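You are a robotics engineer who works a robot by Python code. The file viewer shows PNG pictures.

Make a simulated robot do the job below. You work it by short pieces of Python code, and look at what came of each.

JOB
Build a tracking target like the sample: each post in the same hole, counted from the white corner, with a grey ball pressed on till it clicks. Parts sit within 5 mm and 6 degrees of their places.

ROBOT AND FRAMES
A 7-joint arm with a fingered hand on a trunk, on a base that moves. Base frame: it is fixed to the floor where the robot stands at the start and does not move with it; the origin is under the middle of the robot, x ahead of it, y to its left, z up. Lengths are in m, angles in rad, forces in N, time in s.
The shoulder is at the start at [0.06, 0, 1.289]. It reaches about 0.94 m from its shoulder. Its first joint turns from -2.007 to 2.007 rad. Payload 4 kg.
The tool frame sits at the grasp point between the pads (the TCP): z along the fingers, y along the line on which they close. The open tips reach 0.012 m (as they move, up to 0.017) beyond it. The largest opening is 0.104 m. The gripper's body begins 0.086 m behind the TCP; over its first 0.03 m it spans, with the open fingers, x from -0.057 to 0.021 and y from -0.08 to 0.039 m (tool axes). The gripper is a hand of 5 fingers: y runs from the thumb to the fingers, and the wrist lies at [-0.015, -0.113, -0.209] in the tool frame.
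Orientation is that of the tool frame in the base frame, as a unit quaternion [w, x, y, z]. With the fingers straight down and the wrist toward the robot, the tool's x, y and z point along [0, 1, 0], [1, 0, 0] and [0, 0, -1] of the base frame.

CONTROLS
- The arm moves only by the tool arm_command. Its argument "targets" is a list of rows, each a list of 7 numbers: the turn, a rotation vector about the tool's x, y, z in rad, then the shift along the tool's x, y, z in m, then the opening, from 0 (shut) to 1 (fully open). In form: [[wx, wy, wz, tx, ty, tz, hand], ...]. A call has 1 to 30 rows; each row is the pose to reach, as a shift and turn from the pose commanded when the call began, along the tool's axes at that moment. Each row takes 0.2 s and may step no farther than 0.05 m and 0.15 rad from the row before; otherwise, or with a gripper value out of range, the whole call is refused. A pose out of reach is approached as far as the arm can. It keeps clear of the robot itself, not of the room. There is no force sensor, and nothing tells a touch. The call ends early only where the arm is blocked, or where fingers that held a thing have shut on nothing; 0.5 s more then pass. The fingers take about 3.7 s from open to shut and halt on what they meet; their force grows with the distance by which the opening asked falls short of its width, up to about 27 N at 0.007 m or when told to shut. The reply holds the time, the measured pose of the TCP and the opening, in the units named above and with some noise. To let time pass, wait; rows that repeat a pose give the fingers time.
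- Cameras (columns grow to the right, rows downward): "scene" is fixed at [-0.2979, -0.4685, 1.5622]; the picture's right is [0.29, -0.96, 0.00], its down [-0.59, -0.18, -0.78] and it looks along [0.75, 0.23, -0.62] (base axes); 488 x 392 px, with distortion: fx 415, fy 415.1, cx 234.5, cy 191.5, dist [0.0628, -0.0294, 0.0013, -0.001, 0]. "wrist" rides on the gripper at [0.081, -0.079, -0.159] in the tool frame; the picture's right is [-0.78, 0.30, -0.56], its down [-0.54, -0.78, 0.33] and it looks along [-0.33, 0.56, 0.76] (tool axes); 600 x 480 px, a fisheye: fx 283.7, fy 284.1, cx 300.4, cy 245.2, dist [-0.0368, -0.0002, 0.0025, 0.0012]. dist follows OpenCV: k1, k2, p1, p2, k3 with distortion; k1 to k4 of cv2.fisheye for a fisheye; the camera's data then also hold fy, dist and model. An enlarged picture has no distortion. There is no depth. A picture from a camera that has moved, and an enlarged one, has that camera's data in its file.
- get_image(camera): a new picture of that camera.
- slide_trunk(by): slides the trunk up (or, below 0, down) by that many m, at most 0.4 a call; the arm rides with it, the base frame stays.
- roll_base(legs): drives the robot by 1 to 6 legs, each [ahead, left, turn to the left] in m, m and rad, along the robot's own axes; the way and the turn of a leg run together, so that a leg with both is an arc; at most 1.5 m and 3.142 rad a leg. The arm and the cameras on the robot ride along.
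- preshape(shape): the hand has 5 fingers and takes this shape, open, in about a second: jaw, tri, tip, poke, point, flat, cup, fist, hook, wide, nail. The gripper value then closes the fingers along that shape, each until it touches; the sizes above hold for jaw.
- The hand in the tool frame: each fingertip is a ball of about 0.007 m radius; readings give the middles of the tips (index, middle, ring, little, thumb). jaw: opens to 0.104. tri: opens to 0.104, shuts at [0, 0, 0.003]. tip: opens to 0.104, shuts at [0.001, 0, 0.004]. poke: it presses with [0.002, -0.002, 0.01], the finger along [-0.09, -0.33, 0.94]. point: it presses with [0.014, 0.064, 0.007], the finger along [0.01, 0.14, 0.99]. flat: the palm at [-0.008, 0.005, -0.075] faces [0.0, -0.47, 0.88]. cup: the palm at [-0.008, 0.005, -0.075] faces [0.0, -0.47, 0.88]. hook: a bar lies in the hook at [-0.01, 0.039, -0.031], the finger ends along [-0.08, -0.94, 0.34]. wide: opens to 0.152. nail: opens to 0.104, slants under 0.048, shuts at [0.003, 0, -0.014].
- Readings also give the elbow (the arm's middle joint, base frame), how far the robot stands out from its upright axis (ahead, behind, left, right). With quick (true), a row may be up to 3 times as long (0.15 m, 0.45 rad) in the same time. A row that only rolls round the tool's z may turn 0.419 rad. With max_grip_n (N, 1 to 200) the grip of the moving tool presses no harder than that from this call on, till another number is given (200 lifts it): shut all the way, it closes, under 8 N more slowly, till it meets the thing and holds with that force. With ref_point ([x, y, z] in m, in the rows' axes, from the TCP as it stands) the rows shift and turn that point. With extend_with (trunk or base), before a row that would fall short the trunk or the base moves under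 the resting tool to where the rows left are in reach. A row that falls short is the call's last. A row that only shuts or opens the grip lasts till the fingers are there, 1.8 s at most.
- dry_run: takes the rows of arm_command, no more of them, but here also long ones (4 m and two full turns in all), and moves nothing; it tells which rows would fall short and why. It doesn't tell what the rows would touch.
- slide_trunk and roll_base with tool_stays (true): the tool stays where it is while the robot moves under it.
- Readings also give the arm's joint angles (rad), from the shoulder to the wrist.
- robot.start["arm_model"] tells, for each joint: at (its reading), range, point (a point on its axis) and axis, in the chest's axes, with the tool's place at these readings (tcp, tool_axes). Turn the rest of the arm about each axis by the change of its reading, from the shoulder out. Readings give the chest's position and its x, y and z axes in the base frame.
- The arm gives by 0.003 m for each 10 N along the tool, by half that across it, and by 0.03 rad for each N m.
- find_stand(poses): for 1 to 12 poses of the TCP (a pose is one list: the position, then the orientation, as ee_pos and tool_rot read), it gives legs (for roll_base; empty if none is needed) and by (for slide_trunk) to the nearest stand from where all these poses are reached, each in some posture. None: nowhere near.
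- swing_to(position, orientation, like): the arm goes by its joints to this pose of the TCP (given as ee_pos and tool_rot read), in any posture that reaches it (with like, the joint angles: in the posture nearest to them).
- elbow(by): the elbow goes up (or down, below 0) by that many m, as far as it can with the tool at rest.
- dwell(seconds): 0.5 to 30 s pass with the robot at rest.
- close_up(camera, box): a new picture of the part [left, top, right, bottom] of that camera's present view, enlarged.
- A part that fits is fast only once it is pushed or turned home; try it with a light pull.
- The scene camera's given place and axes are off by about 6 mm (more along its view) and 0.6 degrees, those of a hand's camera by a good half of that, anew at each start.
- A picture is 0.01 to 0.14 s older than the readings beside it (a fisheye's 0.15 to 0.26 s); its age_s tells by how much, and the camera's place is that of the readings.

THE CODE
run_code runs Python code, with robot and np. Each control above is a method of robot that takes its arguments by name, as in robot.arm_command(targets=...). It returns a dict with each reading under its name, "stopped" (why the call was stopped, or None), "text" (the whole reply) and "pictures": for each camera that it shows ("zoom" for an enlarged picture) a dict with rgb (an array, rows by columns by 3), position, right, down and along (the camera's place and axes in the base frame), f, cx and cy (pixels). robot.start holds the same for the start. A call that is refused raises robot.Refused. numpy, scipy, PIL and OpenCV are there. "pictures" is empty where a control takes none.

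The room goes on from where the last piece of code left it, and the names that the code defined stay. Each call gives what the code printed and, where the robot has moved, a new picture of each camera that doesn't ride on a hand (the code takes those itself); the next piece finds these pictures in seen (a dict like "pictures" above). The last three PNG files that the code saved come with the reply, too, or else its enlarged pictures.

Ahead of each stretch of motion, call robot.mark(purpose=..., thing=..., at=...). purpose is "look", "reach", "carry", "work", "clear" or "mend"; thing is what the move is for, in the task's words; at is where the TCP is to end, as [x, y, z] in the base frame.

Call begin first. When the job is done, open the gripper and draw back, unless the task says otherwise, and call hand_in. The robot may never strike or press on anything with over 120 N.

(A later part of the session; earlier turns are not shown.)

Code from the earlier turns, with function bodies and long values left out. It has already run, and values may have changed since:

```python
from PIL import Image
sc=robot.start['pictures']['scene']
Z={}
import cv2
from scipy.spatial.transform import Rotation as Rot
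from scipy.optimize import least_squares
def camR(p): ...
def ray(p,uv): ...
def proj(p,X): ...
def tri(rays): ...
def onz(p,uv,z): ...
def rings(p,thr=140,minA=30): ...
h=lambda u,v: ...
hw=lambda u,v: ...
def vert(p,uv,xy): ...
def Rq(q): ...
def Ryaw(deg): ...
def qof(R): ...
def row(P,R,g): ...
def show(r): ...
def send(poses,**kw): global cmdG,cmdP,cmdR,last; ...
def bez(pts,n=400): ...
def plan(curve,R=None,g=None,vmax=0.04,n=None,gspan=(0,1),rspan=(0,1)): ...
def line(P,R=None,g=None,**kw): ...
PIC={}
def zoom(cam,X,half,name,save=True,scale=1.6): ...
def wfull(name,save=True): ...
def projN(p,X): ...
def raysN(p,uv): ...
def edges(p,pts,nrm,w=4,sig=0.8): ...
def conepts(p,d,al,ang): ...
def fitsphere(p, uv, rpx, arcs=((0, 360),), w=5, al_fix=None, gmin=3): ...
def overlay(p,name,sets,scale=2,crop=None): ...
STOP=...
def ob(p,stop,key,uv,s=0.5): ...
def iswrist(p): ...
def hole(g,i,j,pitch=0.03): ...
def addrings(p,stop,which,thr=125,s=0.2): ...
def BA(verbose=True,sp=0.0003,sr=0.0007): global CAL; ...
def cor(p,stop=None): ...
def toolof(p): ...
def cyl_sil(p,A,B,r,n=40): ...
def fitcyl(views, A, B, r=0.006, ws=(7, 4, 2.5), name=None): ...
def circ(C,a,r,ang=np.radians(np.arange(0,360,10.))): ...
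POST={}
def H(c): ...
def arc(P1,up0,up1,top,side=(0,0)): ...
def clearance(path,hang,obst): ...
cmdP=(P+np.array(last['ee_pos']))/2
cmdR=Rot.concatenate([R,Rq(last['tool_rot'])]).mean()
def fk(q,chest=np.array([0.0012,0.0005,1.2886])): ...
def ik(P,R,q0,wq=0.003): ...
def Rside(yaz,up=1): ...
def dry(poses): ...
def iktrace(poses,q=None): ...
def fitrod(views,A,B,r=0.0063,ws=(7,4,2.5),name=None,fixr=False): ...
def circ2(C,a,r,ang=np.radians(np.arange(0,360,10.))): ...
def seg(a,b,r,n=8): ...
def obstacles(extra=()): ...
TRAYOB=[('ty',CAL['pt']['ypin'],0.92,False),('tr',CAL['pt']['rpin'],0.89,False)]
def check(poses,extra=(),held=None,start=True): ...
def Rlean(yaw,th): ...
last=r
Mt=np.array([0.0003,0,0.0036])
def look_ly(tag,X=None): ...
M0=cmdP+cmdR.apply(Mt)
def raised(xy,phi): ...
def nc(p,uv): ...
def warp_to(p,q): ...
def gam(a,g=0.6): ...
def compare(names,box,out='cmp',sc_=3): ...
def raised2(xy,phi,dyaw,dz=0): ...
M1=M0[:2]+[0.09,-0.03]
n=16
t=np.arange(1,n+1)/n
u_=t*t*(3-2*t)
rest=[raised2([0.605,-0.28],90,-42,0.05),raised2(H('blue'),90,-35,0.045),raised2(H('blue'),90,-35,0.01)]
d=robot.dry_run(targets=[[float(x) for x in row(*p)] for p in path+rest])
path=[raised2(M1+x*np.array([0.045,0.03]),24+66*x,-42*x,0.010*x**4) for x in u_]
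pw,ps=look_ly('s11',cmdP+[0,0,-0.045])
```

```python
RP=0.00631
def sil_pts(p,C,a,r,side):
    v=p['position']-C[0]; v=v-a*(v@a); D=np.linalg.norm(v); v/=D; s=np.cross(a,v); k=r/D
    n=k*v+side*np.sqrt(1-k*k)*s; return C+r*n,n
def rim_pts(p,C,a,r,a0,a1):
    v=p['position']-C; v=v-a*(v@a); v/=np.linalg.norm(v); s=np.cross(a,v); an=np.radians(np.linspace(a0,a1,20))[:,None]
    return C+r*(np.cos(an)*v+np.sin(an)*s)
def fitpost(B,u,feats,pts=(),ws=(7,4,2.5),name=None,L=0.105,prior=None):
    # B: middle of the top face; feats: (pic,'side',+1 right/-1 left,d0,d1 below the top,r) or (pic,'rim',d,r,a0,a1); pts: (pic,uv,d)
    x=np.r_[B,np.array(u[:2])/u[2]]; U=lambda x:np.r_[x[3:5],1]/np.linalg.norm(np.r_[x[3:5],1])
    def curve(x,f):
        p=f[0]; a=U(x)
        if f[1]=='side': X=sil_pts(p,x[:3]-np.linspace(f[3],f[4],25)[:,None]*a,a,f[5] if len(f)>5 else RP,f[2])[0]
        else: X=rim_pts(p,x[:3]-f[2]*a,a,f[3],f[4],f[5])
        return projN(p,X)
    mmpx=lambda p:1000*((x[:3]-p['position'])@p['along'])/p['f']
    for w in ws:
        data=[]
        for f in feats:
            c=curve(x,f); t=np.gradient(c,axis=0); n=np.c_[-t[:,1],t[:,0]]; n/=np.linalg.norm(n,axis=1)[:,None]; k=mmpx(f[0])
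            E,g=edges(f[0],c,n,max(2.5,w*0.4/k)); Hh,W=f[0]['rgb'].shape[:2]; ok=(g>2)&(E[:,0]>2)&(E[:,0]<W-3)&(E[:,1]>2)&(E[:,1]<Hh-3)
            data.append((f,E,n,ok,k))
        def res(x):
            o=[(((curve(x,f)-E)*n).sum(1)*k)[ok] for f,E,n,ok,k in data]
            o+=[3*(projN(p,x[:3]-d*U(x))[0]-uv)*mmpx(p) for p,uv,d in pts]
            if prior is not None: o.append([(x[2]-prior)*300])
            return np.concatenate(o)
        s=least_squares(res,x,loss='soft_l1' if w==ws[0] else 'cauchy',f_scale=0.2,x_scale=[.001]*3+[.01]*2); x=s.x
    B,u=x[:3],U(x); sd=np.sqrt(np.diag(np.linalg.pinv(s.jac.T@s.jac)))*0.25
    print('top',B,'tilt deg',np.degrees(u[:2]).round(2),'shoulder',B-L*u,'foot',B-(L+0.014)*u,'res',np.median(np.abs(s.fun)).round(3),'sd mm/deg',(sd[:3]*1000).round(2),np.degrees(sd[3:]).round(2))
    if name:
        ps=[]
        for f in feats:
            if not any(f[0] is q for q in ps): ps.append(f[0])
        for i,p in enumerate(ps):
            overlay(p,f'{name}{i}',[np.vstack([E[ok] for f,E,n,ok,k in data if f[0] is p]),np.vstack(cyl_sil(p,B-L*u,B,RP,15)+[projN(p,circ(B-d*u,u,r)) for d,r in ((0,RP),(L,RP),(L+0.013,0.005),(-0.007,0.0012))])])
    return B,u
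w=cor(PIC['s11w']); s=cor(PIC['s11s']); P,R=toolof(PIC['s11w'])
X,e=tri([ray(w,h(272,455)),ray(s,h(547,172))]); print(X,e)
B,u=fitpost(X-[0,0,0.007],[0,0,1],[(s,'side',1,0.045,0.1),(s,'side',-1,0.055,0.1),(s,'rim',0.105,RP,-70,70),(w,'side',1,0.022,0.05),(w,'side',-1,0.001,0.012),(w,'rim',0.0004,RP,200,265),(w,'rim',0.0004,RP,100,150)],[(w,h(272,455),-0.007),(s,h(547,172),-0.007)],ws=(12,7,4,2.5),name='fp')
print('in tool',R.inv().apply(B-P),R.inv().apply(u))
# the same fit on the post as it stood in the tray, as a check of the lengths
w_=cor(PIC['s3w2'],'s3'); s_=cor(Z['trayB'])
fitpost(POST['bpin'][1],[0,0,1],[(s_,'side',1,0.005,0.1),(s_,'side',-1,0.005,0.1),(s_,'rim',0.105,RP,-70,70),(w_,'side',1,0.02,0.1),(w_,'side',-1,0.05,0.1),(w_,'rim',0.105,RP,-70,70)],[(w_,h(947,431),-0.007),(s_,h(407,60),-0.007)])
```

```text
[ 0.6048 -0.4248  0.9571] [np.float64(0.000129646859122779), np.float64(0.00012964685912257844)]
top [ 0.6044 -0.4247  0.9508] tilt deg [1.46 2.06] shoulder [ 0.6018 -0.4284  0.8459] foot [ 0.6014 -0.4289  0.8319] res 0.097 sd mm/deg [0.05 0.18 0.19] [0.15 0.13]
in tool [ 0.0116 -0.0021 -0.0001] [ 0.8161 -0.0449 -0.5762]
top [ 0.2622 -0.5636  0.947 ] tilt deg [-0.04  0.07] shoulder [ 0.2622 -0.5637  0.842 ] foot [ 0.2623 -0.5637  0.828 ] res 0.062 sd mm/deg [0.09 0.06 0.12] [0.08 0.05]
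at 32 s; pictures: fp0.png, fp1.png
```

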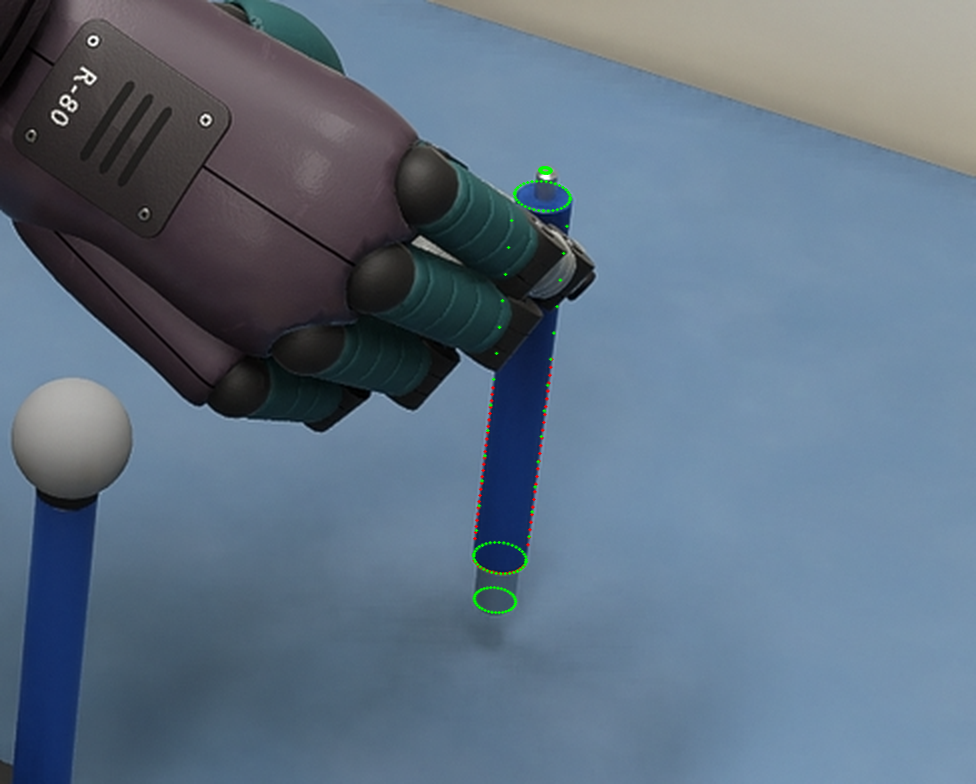

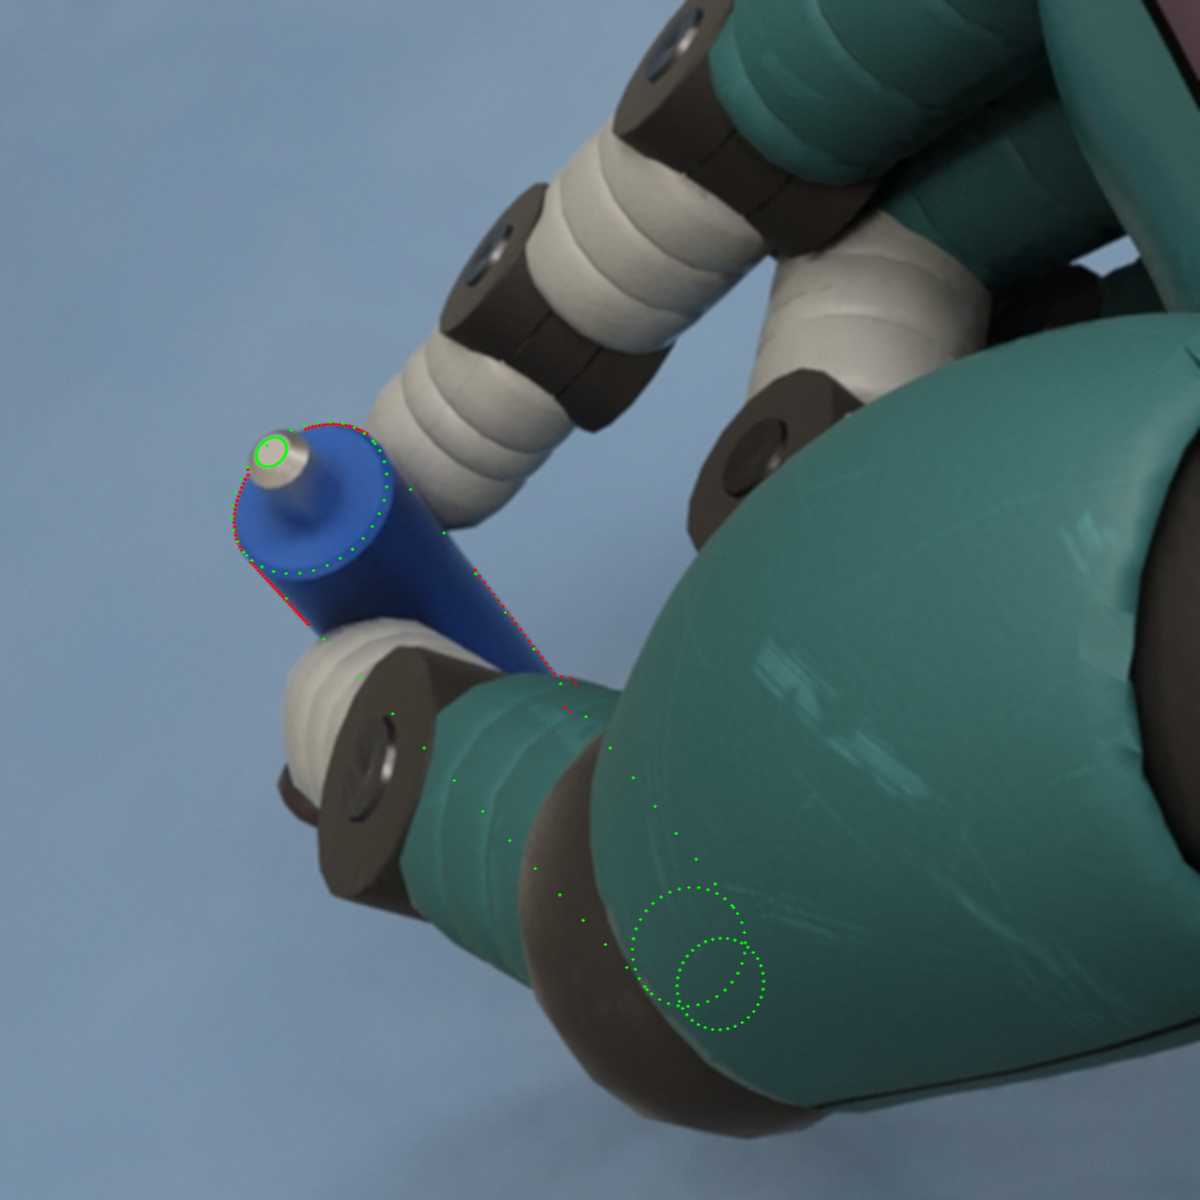

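```python
def align(u):
    a=np.cross(u,[0,0,1.]); n=np.linalg.norm(a); return Rot.from_rotvec(a/n*np.arcsin(n)) if n>1e-9 else Rot.identity()
def goal(X,u,target,dyaw=0):
    Rc=Rot.from_rotvec([0,0,np.radians(dyaw)])*align(u); return np.array(target)-Rc.apply(X-cmdP),Rc*cmdR
P1,R1=goal(B-0.119*u,u,H('blue')+[0,0,0.007],5)
path=plan(bez([cmdP,cmdP+[0,0.02,0.04],(cmdP+P1)/2+[0.01,0,0.04],P1+[0,0,0.03],P1]),R1,vmax=0.03)
print(len(path),[round(p[0][2]-P1[2],3) for p in path]); check(path,TRAYOB)
robot.mark(purpose='carry',thing='blue post',at=(P1-[0,0,0.021]).tolist())
r=send(path)
pw=zoom('wrist',cmdP+[0,0,-0.005],55,'s12w'); ps=zoom('scene',H('blue')+[0,0,0.06],33,'s12s'); wfull('s12')
```

```text
14 [np.float64(-0.017), np.float64(-0.009), np.float64(0.001), np.float64(0.01), np.float64(0.016), np.float64(0.019), np.float64(0.022), np.float64(0.023), np.float64(0.023), np.float64(0.021), np.float64(0.017), np.float64(0.011), np.float64(0.004), np.float64(0.0)]
  near: {'sblue': (0.036, 3, [-0.04, 0.022, -0.08])}
t 35.9 stopped None pos [0.5769, -0.1464, 0.9605] cmd [ 0.5784 -0.1469  0.9605] rot err(deg,base) [-0.02  0.07  0.25] w 0.008
  tips [[0.0015, 0.0094, 0.0039], [-0.0079, -0.0025, -0.0534], [-0.0252, -0.0059, -0.0606], [-0.0375, -0.007, -0.0666], [-0.002, -0.0144, 0.0034]]
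  joints [0.005, 1.239, 0.152, 1.567, 1.599, -1.19, 0.822] chest [0.0021, 0.0003, 1.2879]
at 36 s; pictures: scene, s12w.png, s12s.png, s12.png
```

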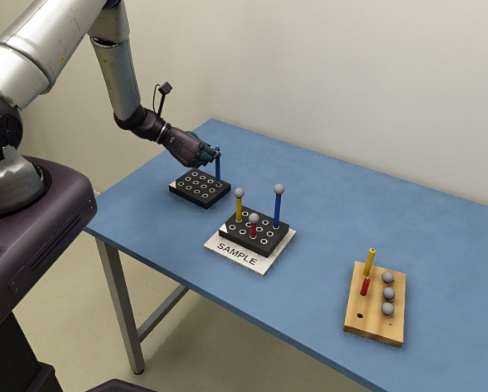

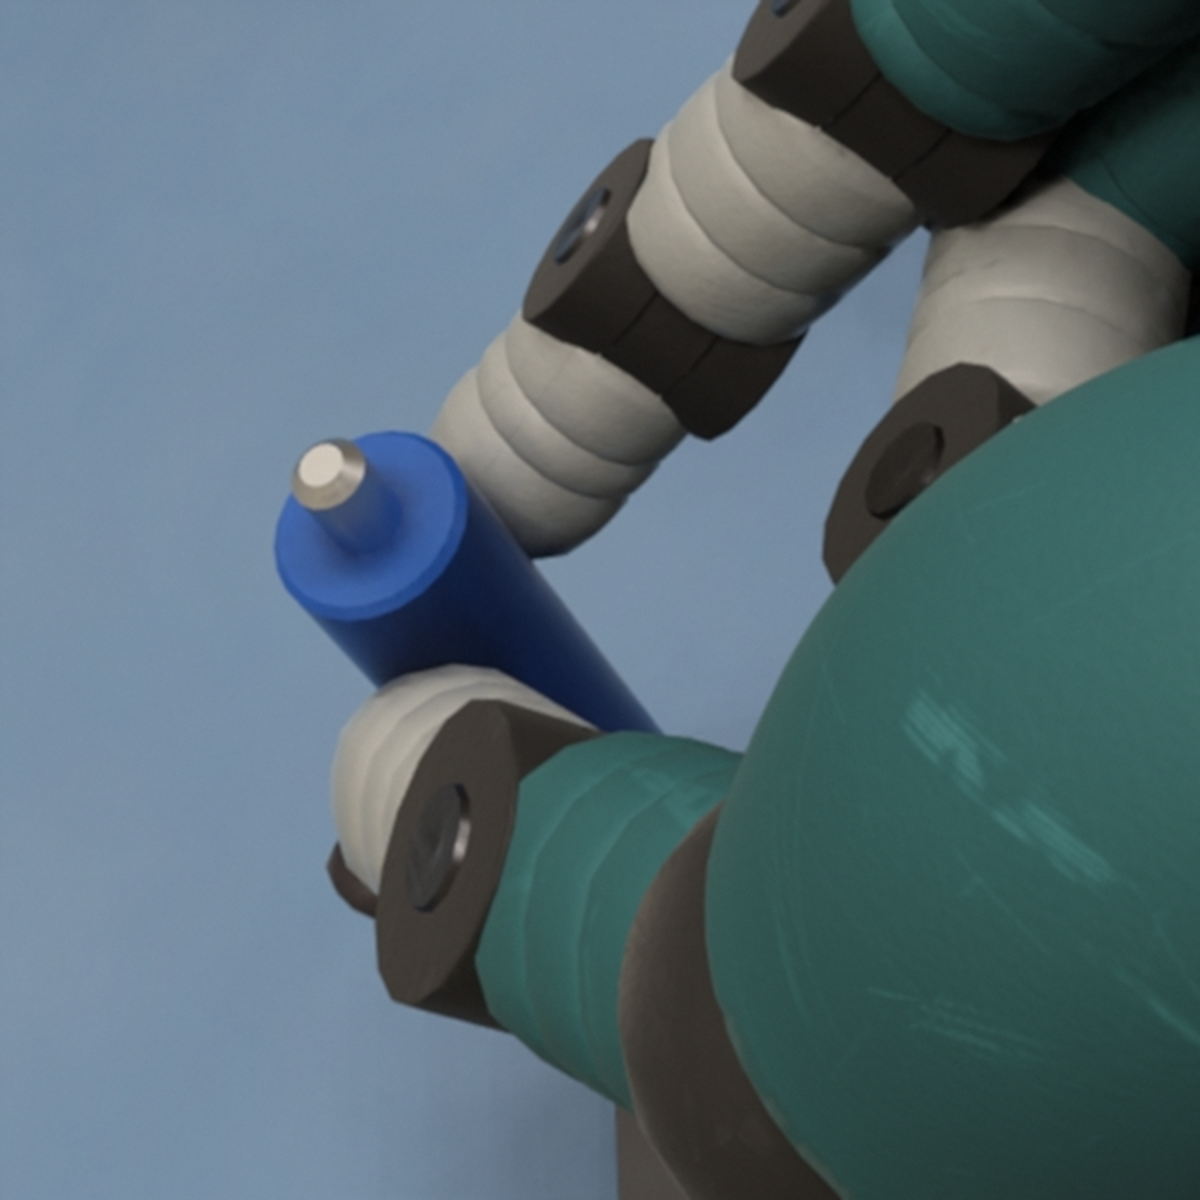

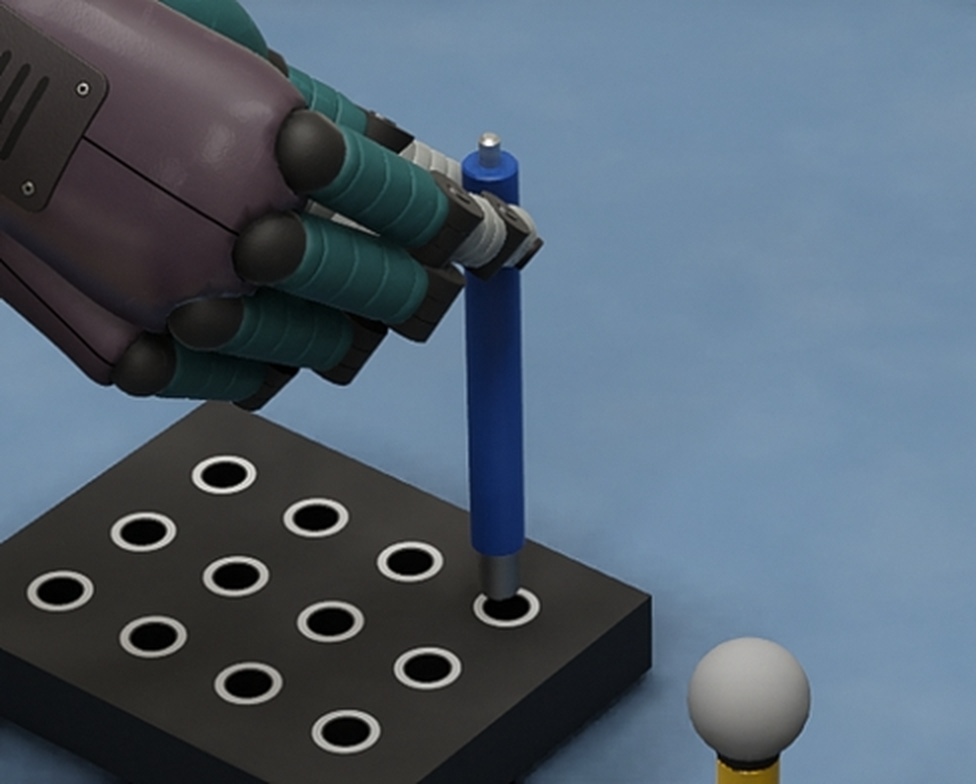

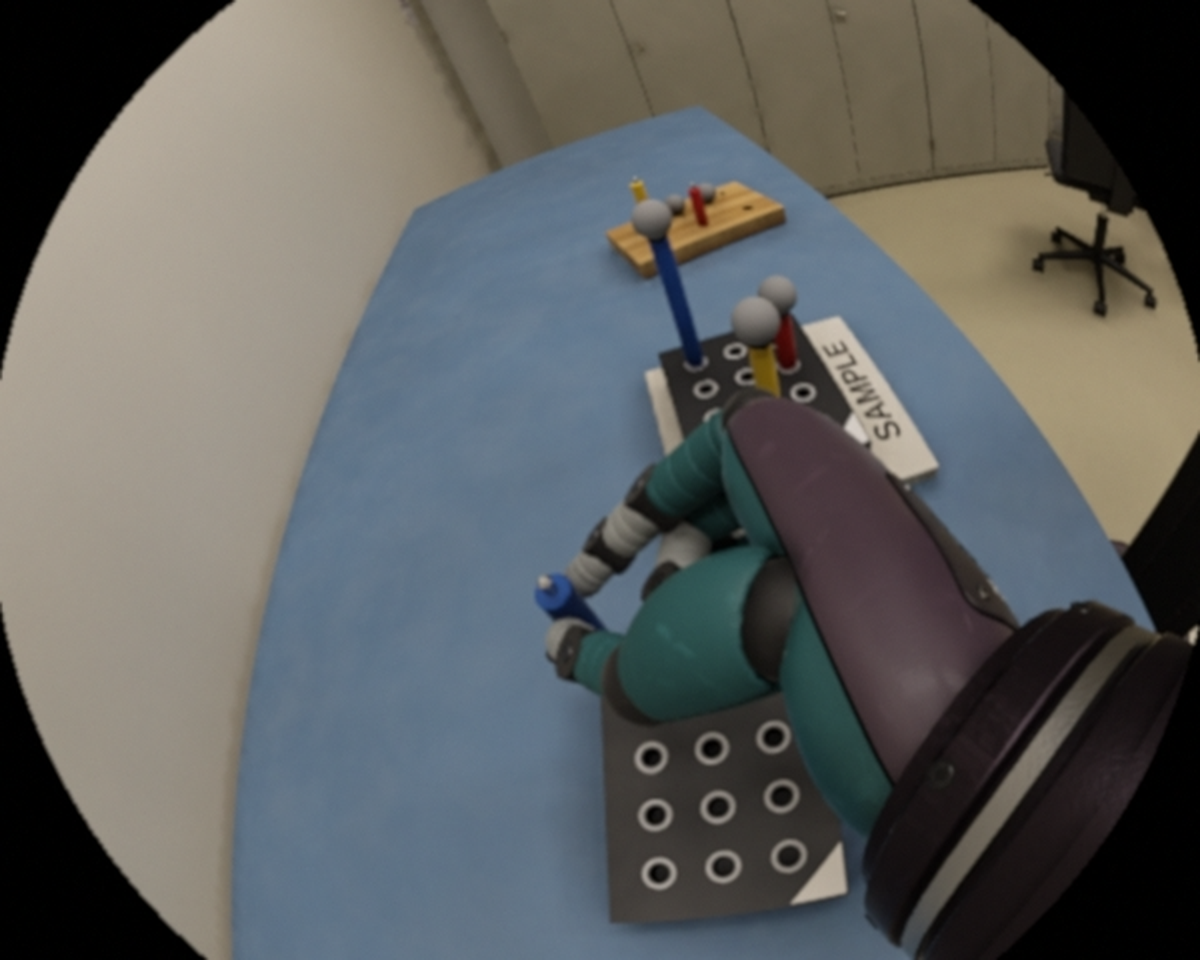

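```python
STOP['s12']=dict(r=last,cam=pw)
p=zoom('wrist',hole(CAL['plate'],1,1),55,'s12plate',save=False); print(addrings(p,'s12','plate',s=0.3))
p=zoom('wrist',hole(CAL['sample'],2,1)+[0,0,0.02],50,'s12sample',save=False); print(addrings(p,'s12','sample',s=0.3))
q=cor(p); f=fitsphere(p,projN(q,CAL['pt']['sy'])[0],0.0125*p['f']/((CAL['pt']['sy']-q['position'])@q['along']),((170,350),),w=10); print(f['res']); ob(p,'s12',('pt','sy'),f['uv'],0.4)
print(addrings(PIC['s12s'],None,'plate',thr=140))
BA(False,sp=0.0006,sr=0.0015); print(CAL['n']['s12'],CAL['plate'],CAL['D'],CAL['scene'][0]-sc['position'])
w=cor(PIC['s12w'],'s12'); s=cor(PIC['s12s']); P,R=CAL['tool']['s12']
X,e=tri([ray(w,h(321,464)),ray(s,h(490,138))]); print(X,e)
B,u=fitpost(X-[0,0,0.007],[0,0,1],[(s,'side',1,0.035,0.095),(s,'side',-1,0.04,0.09),(s,'rim',0.105,RP,-70,70),(w,'side',1,0.022,0.043),(w,'side',-1,0.001,0.012),(w,'rim',0.0006,RP,200,265),(w,'rim',0.0006,RP,100,150)],[(w,h(321,464),-0.007),(s,h(490,138),-0.007)],name='fp')
print('in tool',R.inv().apply(B-P),R.inv().apply(u),'foot-hole mm',(B-0.119*u-H('blue'))*1000)
```

```text
9
3
0.09074812537504114
4
[-0.0003 -0.      0.0005  0.      0.0006 -0.0003] [ 0.558  -0.0448  0.8454 -1.911 ] [ 0.0041 -0.0022  0.0059 -0.002  -0.0015 -0.0025] [-0.0041 -0.0033  0.0018]
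[ 0.5832 -0.1492  0.9778] [np.float64(8.370436497795797e-05), np.float64(8.370436497798362e-05)]
top [ 0.5834 -0.149   0.9713] tilt deg [ 0.65 -0.29] shoulder [ 0.5822 -0.1485  0.8663] foot [ 0.582  -0.1485  0.8523] res 0.053 sd mm/deg [0.04 0.08 0.11] [0.09 0.09]
in tool [ 0.0121 -0.0026 -0.001 ] [ 0.821  -0.0464 -0.569 ] foot-hole mm [-2.5016  1.1453  6.9798]
at 36 s; pictures: fp0.png, fp1.png
```

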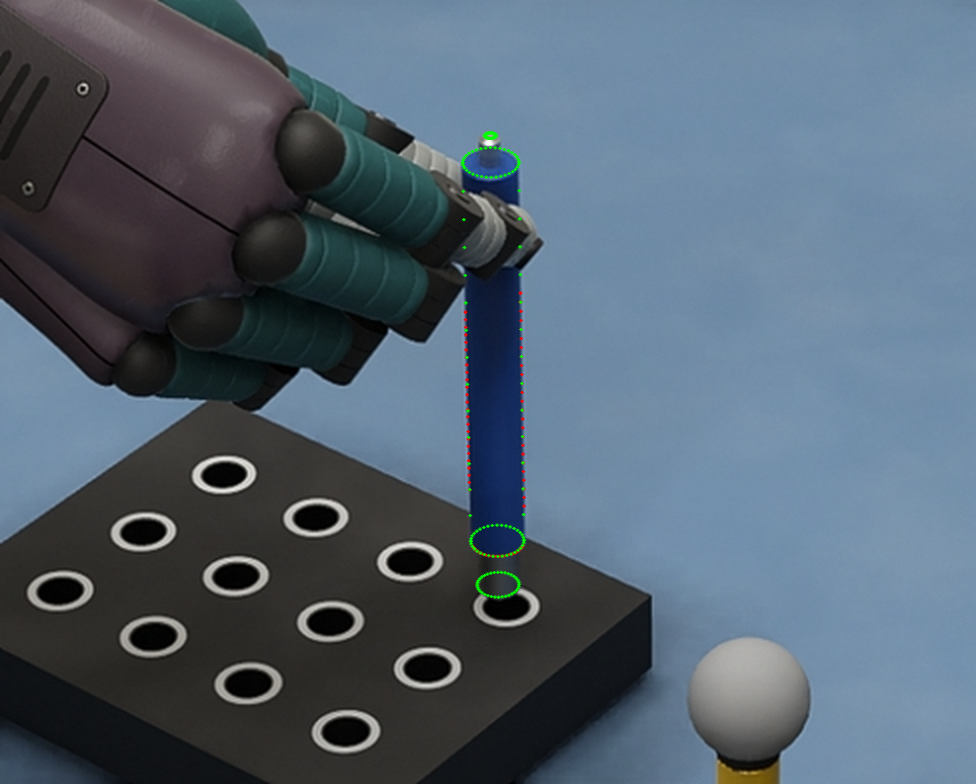

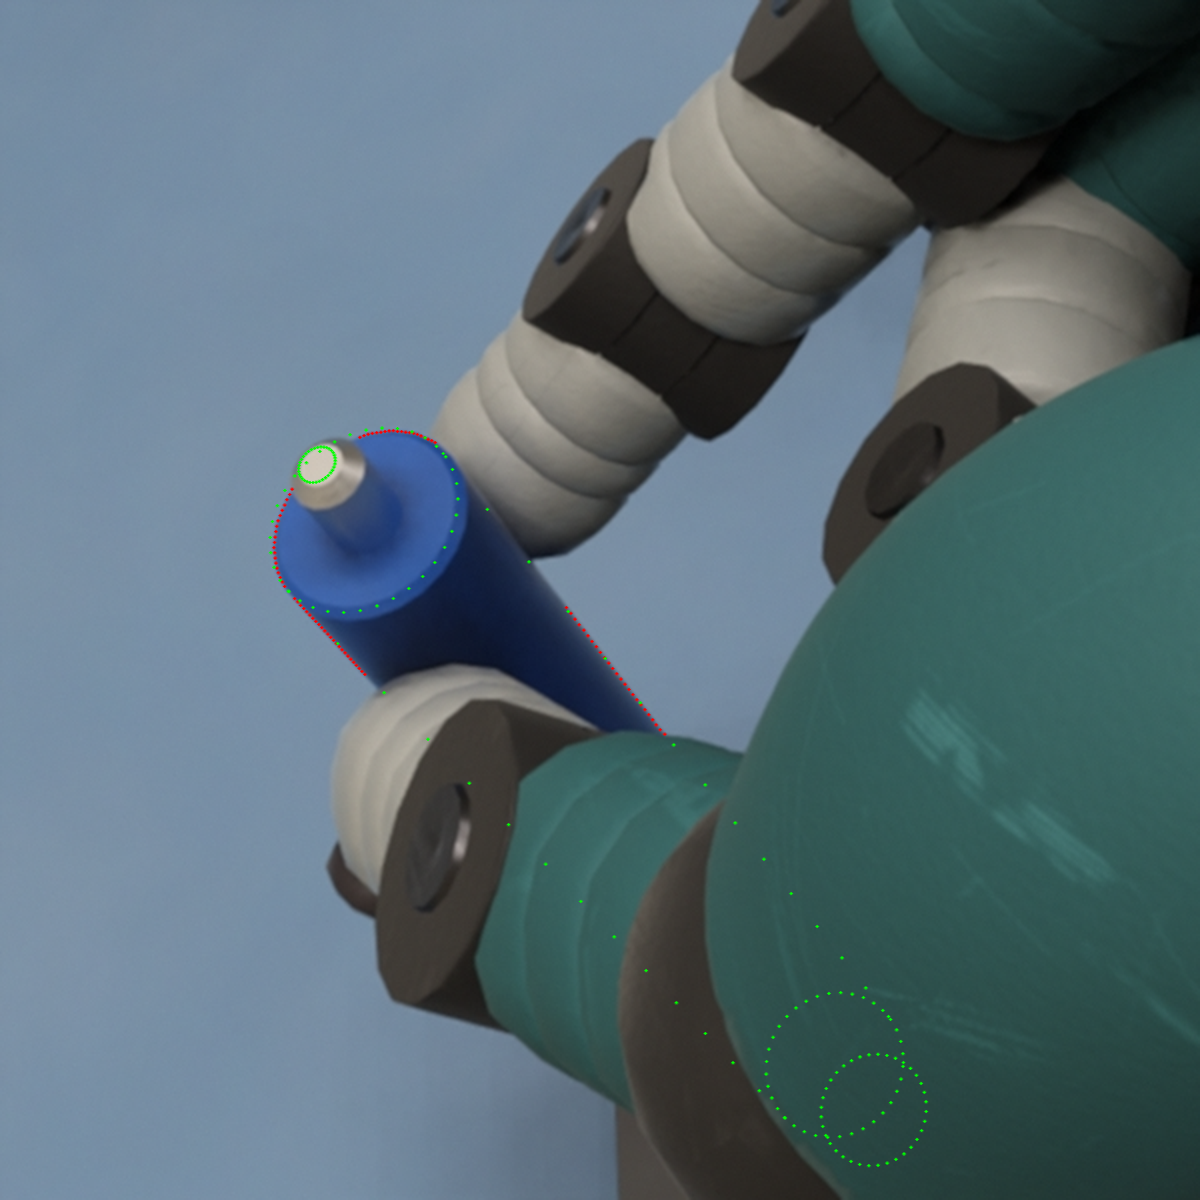

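```python
P1,R1=goal(B-0.119*u,u,H('blue')+[0,0,0.0005])
robot.mark(purpose='carry',thing='blue post',at=(P1-[0,0,0.0145]).tolist())
r=send(line(P1,R1,n=3))
def locate(p,which='plate',extra=()):
    # wrist camera's true pose from the plate's rings; returns a function that corrects pictures of this stop, and the tool's pose
    q=cor(p); X=[];U=[]
    for c,a,b in rings(p,thr=125):
        if not(0.62<a[0]/b[0]<0.8 and 0.62<a[1]/b[1]<0.8 and abs(a[0]/b[0]-a[1]/b[1])<0.03): continue
        Y=onz(q,c,CAL[which][2]); d,k=min((np.linalg.norm(hole(CAL[which],i,j)-Y),(i,j)) for i in range(4) for j in range(3))
        if d<0.01: X.append(hole(CAL[which],*k,CAL['pitch'])); U.append(c)
    R0=Rot.from_matrix(camR(q)); P0=q['position']
    def mk(x,pp):
        M=(R0*Rot.from_rotvec(x[3:])).as_matrix(); z=dict(pp); z.update(position=P0+x[:3],right=M[:,0],down=M[:,1],along=M[:,2]); return z
    def f(x):
        o=[x[:3]/0.0008,x[3:]/0.002]
        if X:
            z=mk(x,p); o+=[(np.array(cv2.fitEllipse(projN(z,circ(Xi,[0,0,1],0.008)).astype(np.float32))[0])-Ui)/0.25 if False else (projN(z,Xi)[0]+bias[i]-Ui)/0.25 for i,(Xi,Ui) in enumerate(zip(X,U))]
        o+=[(projN(mk(x,pp),Xi)[0]-uv)/sg for pp,Xi,uv,sg in extra]
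        return np.concatenate(o)
    bias=[np.array(cv2.fitEllipse(projN(q,circ(Xi,[0,0,1],0.008)).astype(np.float32))[0])-projN(q,Xi)[0] for Xi in X]
    s=least_squares(f,np.zeros(6),loss='soft_l1',f_scale=2,x_scale=0.001); print('located by',len(X),'rings',s.x,'rms',np.sqrt(np.mean(s.fun[6:]**2)).round(2) if len(s.fun)>6 else None)
    Rc=R0*Rot.from_rotvec(s.x[3:])*Rot.from_rotvec(CAL['D'][3:]).inv(); Pc=P0+s.x[:3]-Rc.apply(CAL['D'][:3]); Rt=Rc*CAL['GR'].inv()
    return (lambda pp:mk(s.x,pp)),(Pc-Rt.apply(CAL['Gp']),Rt)
def plateshift(ps):
    q=cor(ps); D=[]
    for c,a,b in rings(ps,thr=140):
        Y=onz(q,c,CAL['plate'][2]); d=min((Y-hole(CAL['plate'],i,j,CAL['pitch']) for i in range(4) for j in range(3)),key=np.linalg.norm)
        if np.linalg.norm(d)<0.012: D.append(d)
    print('plate shift mm',(np.median(D,axis=0)*1000).round(2) if D else None,len(D))
Bt,ut=R.inv().apply(B-P),R.inv().apply(u)
def look_blue(tag):
    pw=zoom('wrist',cmdP+[0,0,-0.005],55,tag+'w',save=False); ps=zoom('scene',H('blue')+[0,0,0.06],33,tag+'s',save=False); p=zoom('wrist',hole(CAL['plate'],1,1),55,tag+'plate',save=False)
    fix,(P,R)=locate(p); w=fix(pw); s=cor(ps); plateshift(ps)
    B,u=fitpost(P+R.apply(Bt),R.apply(ut),[(s,'side',1,0.035,0.095),(s,'side',-1,0.04,0.09),(s,'rim',0.105,RP,-70,70),(s,'rim',0.0006,RP,100,150),(s,'rim',0.0006,RP,210,260),(w,'side',1,0.022,0.043),(w,'side',-1,0.001,0.012),(w,'rim',0.0006,RP,200,265),(w,'rim',0.0006,RP,100,150)],ws=(4,2.5,2),name=tag)
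    print('in tool',R.inv().apply(B-P),R.inv().apply(u),'foot-hole mm',(B-0.119*u-H('blue'))*1000,'tool-cmd',P-cmdP)
    zoom('scene',H('blue')+[0,0,0.01],16,tag+'foot')
    return B,u
B,u=look_blue('s13')
```

```text
t 36.9 stopped None pos [0.5766, -0.1474, 0.9532] cmd [ 0.5797 -0.1475  0.954 ] rot err(deg,base) [-0.11  0.27  0.11] w 0.008
  tips [[0.0015, 0.0094, 0.0039], [-0.0079, -0.0025, -0.0534], [-0.0252, -0.0059, -0.0606], [-0.0375, -0.007, -0.0666], [-0.002, -0.0144, 0.0034]]
  joints [0.002, 1.262, 0.145, 1.553, 1.588, -1.19, 0.843] chest [0.0021, 0.0003, 1.2879]
located by 9 rings [0.0001 0.0001 0.0009 0.0003 0.0013 0.0021] rms 0.31
plate shift mm [-0.19 -0.06  0.  ] 11
top [ 0.584  -0.1505  0.9648] tilt deg [0.28 0.1 ] shoulder [ 0.5835 -0.1507  0.8598] foot [ 0.5834 -0.1507  0.8458] res 0.071 sd mm/deg [0.05 0.08 0.08] [0.09 0.07]
in tool [ 0.0118 -0.0024 -0.0004] [ 0.8226 -0.0473 -0.5667] foot-hole mm [-1.1182 -1.0924  0.4631] tool-cmd [-0.0019 -0.0005  0.0008]
at 37 s; pictures: scene, s130.png, s131.png, s13foot.png
```

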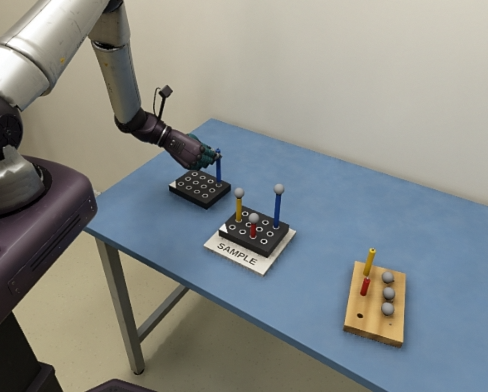

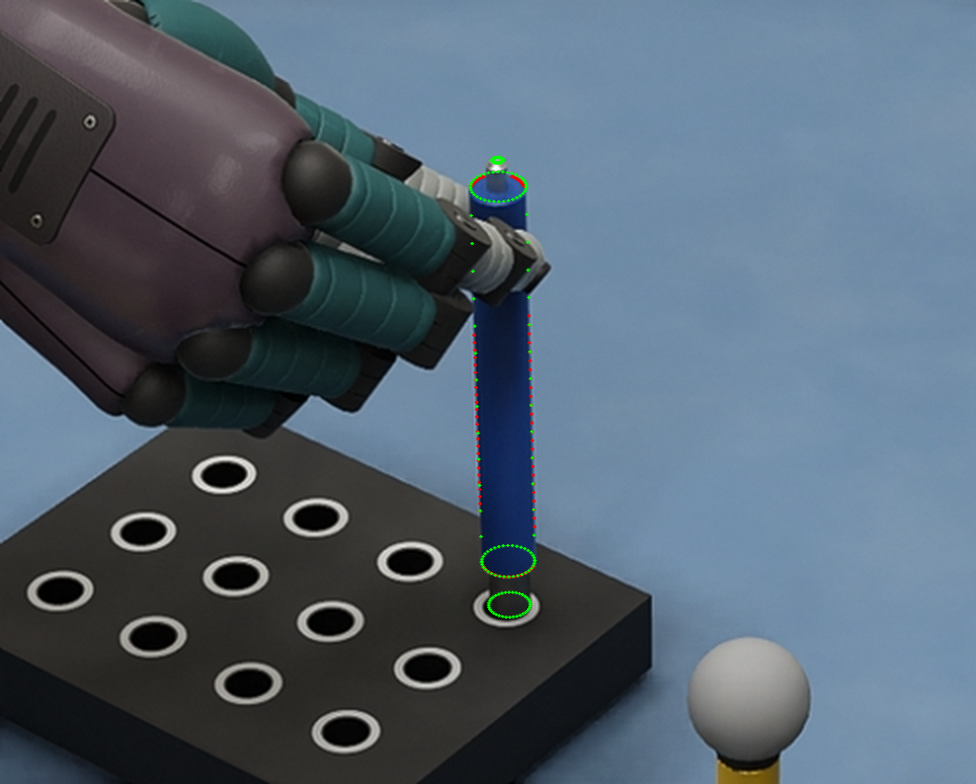

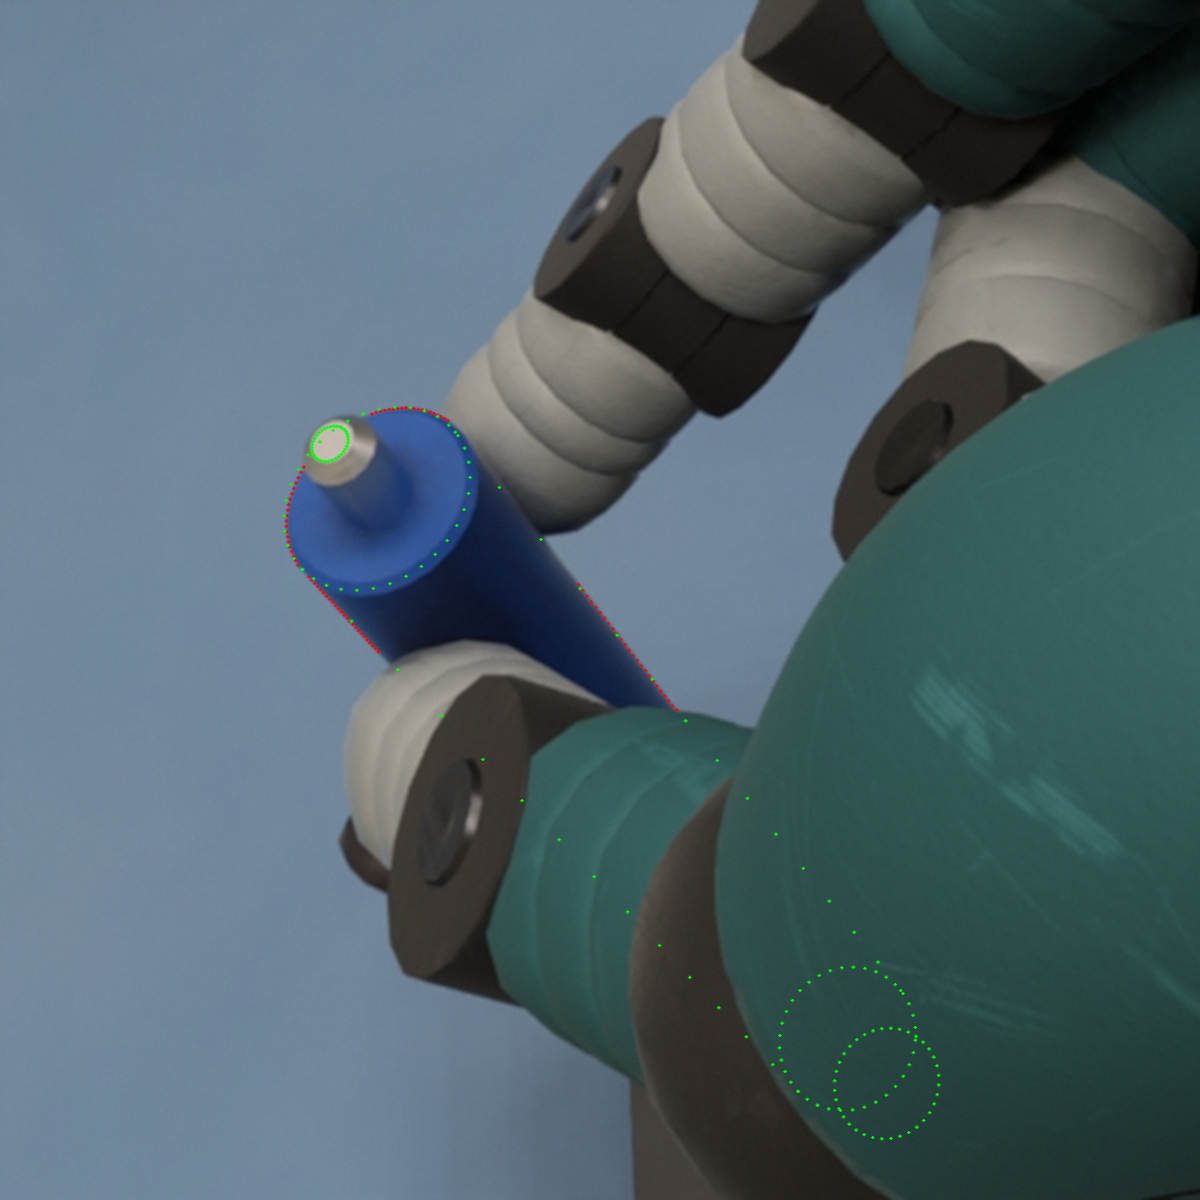

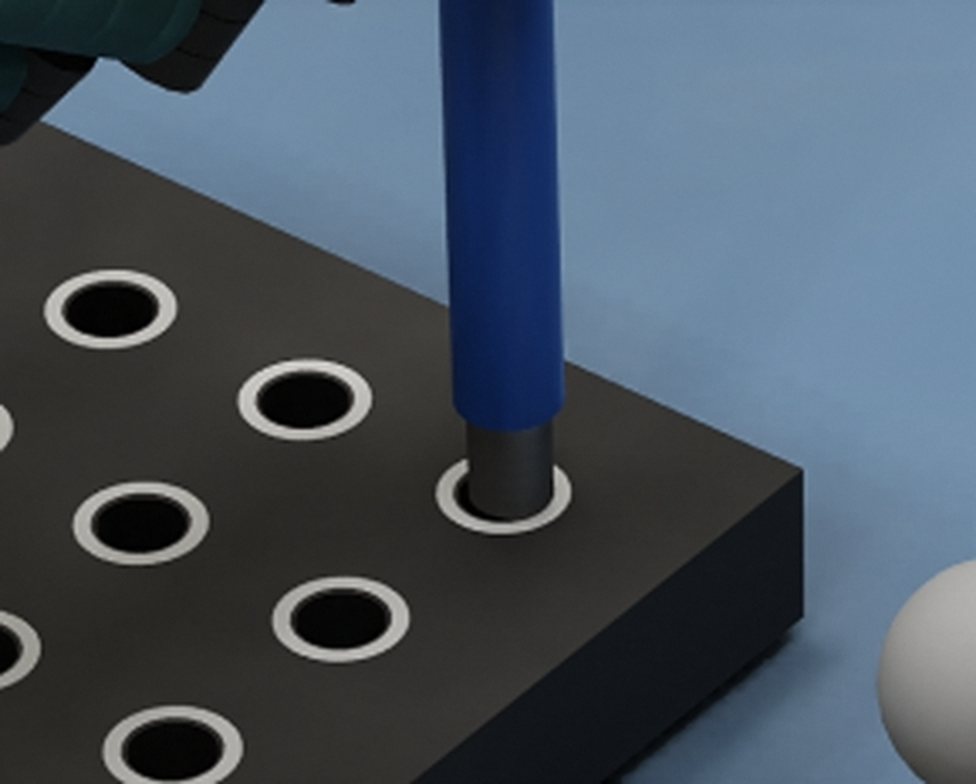

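```python
P0=cmdP.copy()
robot.mark(purpose='work',thing='blue post',at=(P0+[0.001,0.0009,-0.0155]).tolist())
r=send([(P0+[0.001,0.0009,-d],cmdR,0) for d in (0.0006,0.0018,0.0038,0.0065,0.0095,0.0125,0.0145,0.0155)])
B,u=look_blue('s14')
```

```text
t 38.9 stopped None pos [0.5788, -0.1471, 0.9376] cmd [ 0.5807 -0.1466  0.9385] rot err(deg,base) [-0.11 -0.01  0.16] w 0.0081
  tips [[0.0015, 0.0094, 0.0039], [-0.0079, -0.0025, -0.0534], [-0.0252, -0.0059, -0.0606], [-0.0375, -0.007, -0.0666], [-0.0013, -0.0136, 0.0026]]
  joints [-0.002, 1.306, 0.141, 1.518, 1.581, -1.189, 0.852] chest [0.0019, 0.0003, 1.2879]
located by 8 rings [ 0.     -0.0002  0.0009  0.     -0.0008 -0.001 ] rms 0.3
plate shift mm [-0.19 -0.06  0.  ] 9
top [ 0.5856 -0.1504  0.9502] tilt deg [ 0.64 -0.37] shoulder [ 0.5844 -0.1497  0.8452] foot [ 0.5842 -0.1496  0.8312] res 0.062 sd mm/deg [0.05 0.06 0.07] [0.09 0.07]
in tool [ 0.0126 -0.0025 -0.0008] [ 0.8287 -0.0469 -0.5577] foot-hole mm [ -0.2764   0.01   -14.1344] tool-cmd [-0.0014 -0.0012  0.0009]
at 39 s; pictures: scene, s140.png, s141.png, s14foot.png
```

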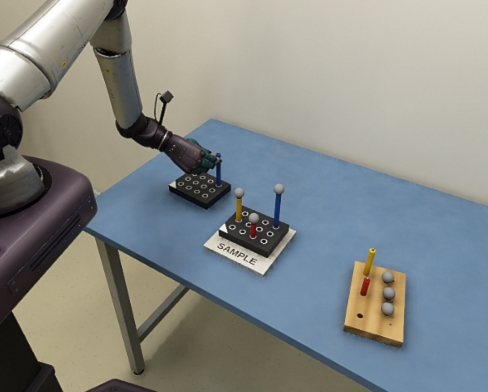

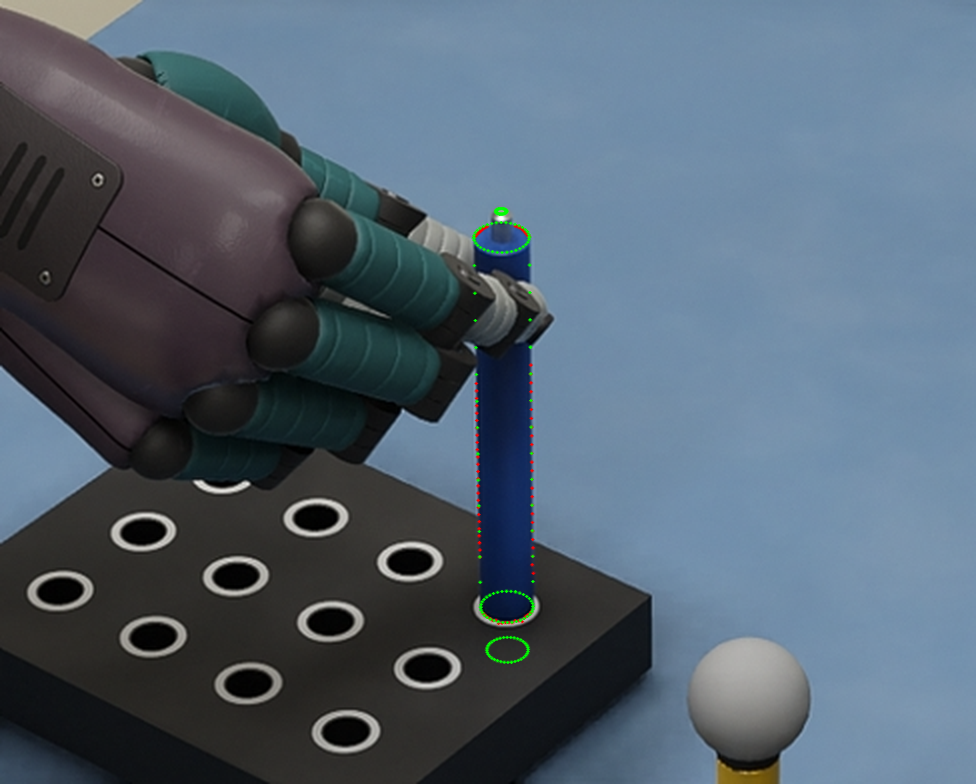

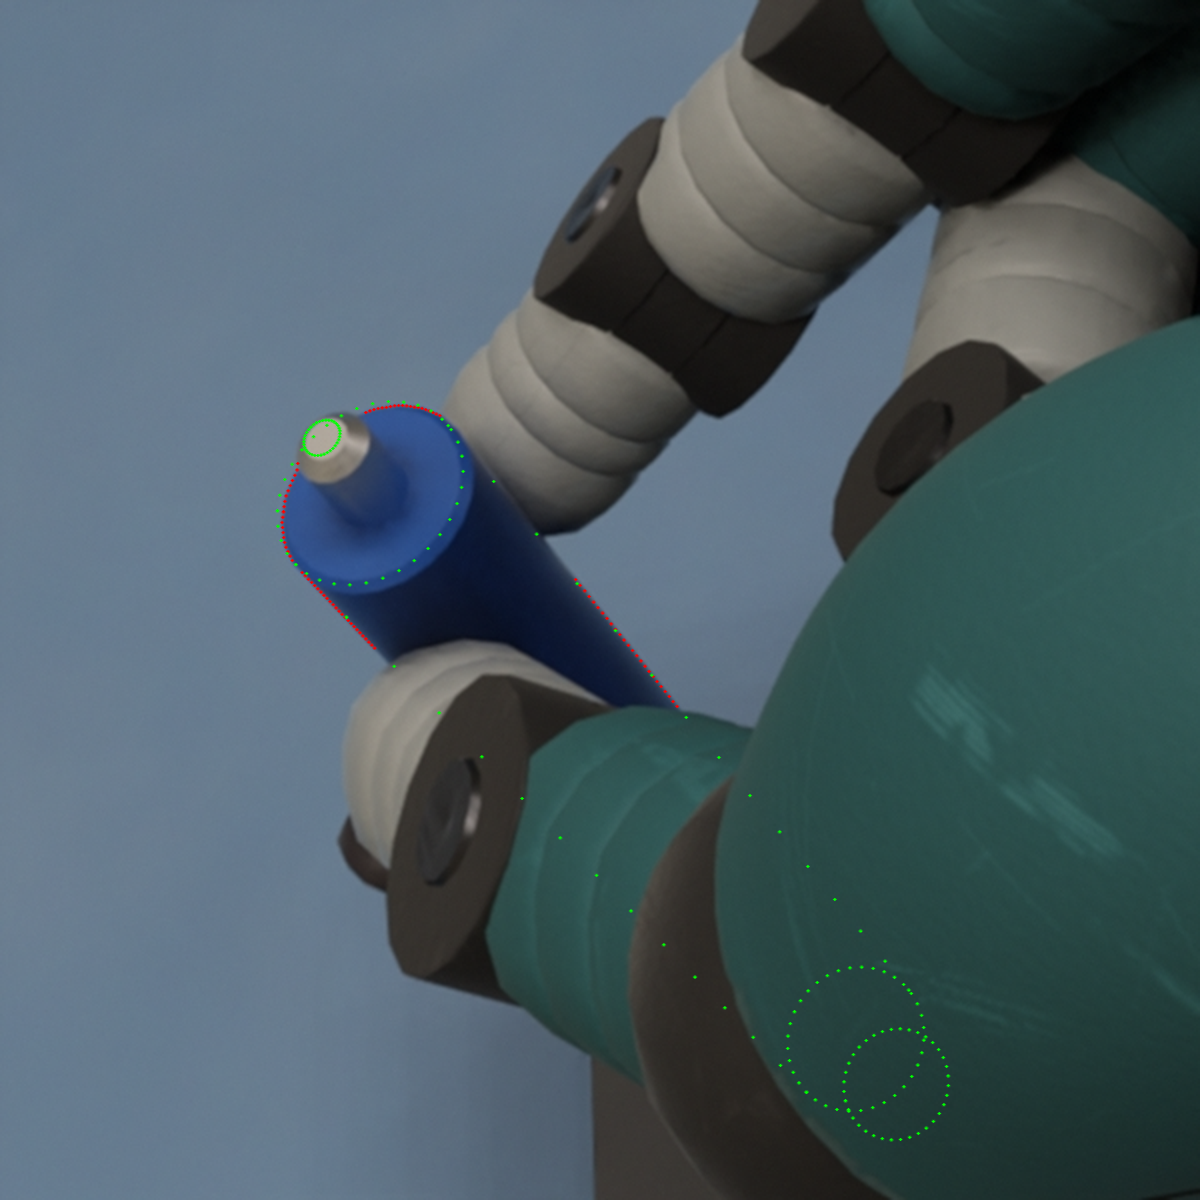

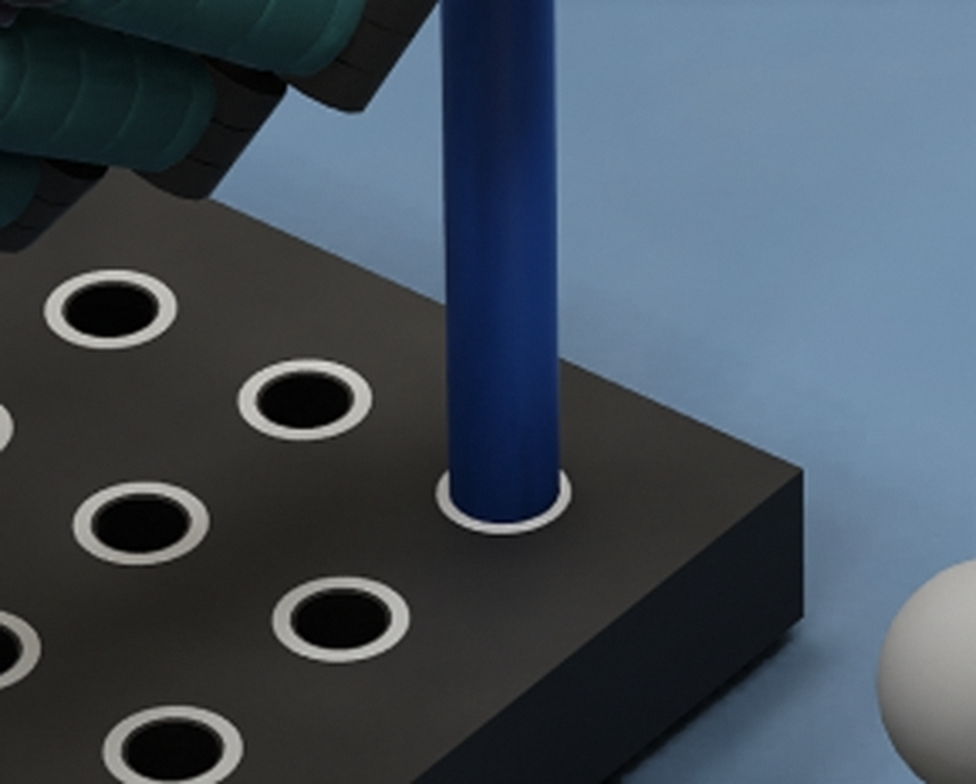

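```python
def go(path,extra=(),held=None,**kw):
    check(path,extra,held); d=robot.dry_run(targets=[[float(x) for x in row(*p)] for p in path])
    if not d['text'].startswith('every row'): print(d['text']); raise RuntimeError('out of reach')
    return send(path,**kw)
robot.mark(purpose='clear',thing='blue post',at=cmdP.tolist())
r=send([(cmdP,cmdR,0.30)])
PL=[('pb',H('blue'),0.955,False)]
Pr=CAL['pt']['rpin']; print(Pr)
P1=np.array([Pr[0],Pr[1]+0.0005,0.91])
path=plan(bez([cmdP,cmdP+[-0.012,0.02,0.12],[0.47,-0.30,1.12],[P1[0],P1[1],1.10],[P1[0],P1[1],1.0],P1]),Ryaw(-88),vmax=0.042,rspan=(0.06,0.8))
check(path,TRAYOB+PL); print(len(path)); dry(path)
```

```text
t 40.6 stopped None pos [0.5786, -0.1473, 0.9371] cmd [ 0.5807 -0.1466  0.9385] rot err(deg,base) [-0.15  0.33  0.24] w 0.0321
  tips [[0.0003, 0.0231, 0.004], [-0.0078, -0.0028, -0.0483], [-0.0248, -0.0063, -0.0562], [-0.0367, -0.0079, -0.0623], [-0.0002, -0.0236, 0.0021]]
  joints [-0.003, 1.307, 0.141, 1.52, 1.581, -1.187, 0.853] chest [0.0021, 0.0003, 1.2879]
[ 0.3204 -0.5664  0.8936]
  near: {'ty': (0.045, 19, [0.005, 0.035, -0.01]), 'tr': (0.029, 20, [0.0, -0.03, -0.015]), 'pb': (0.017, 0, [0.0, -0.03, -0.015])}
21
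every row is in reach
fingertips at the last pose, as now bent (base frame): [[0.32, -0.59, 0.906], [0.311, -0.564, 0.958], [0.294, -0.561, 0.966], [0.282, -0.56, 0.972], [0.319, -0.543, 0.907]]
at 41 s; pictures: scene
```

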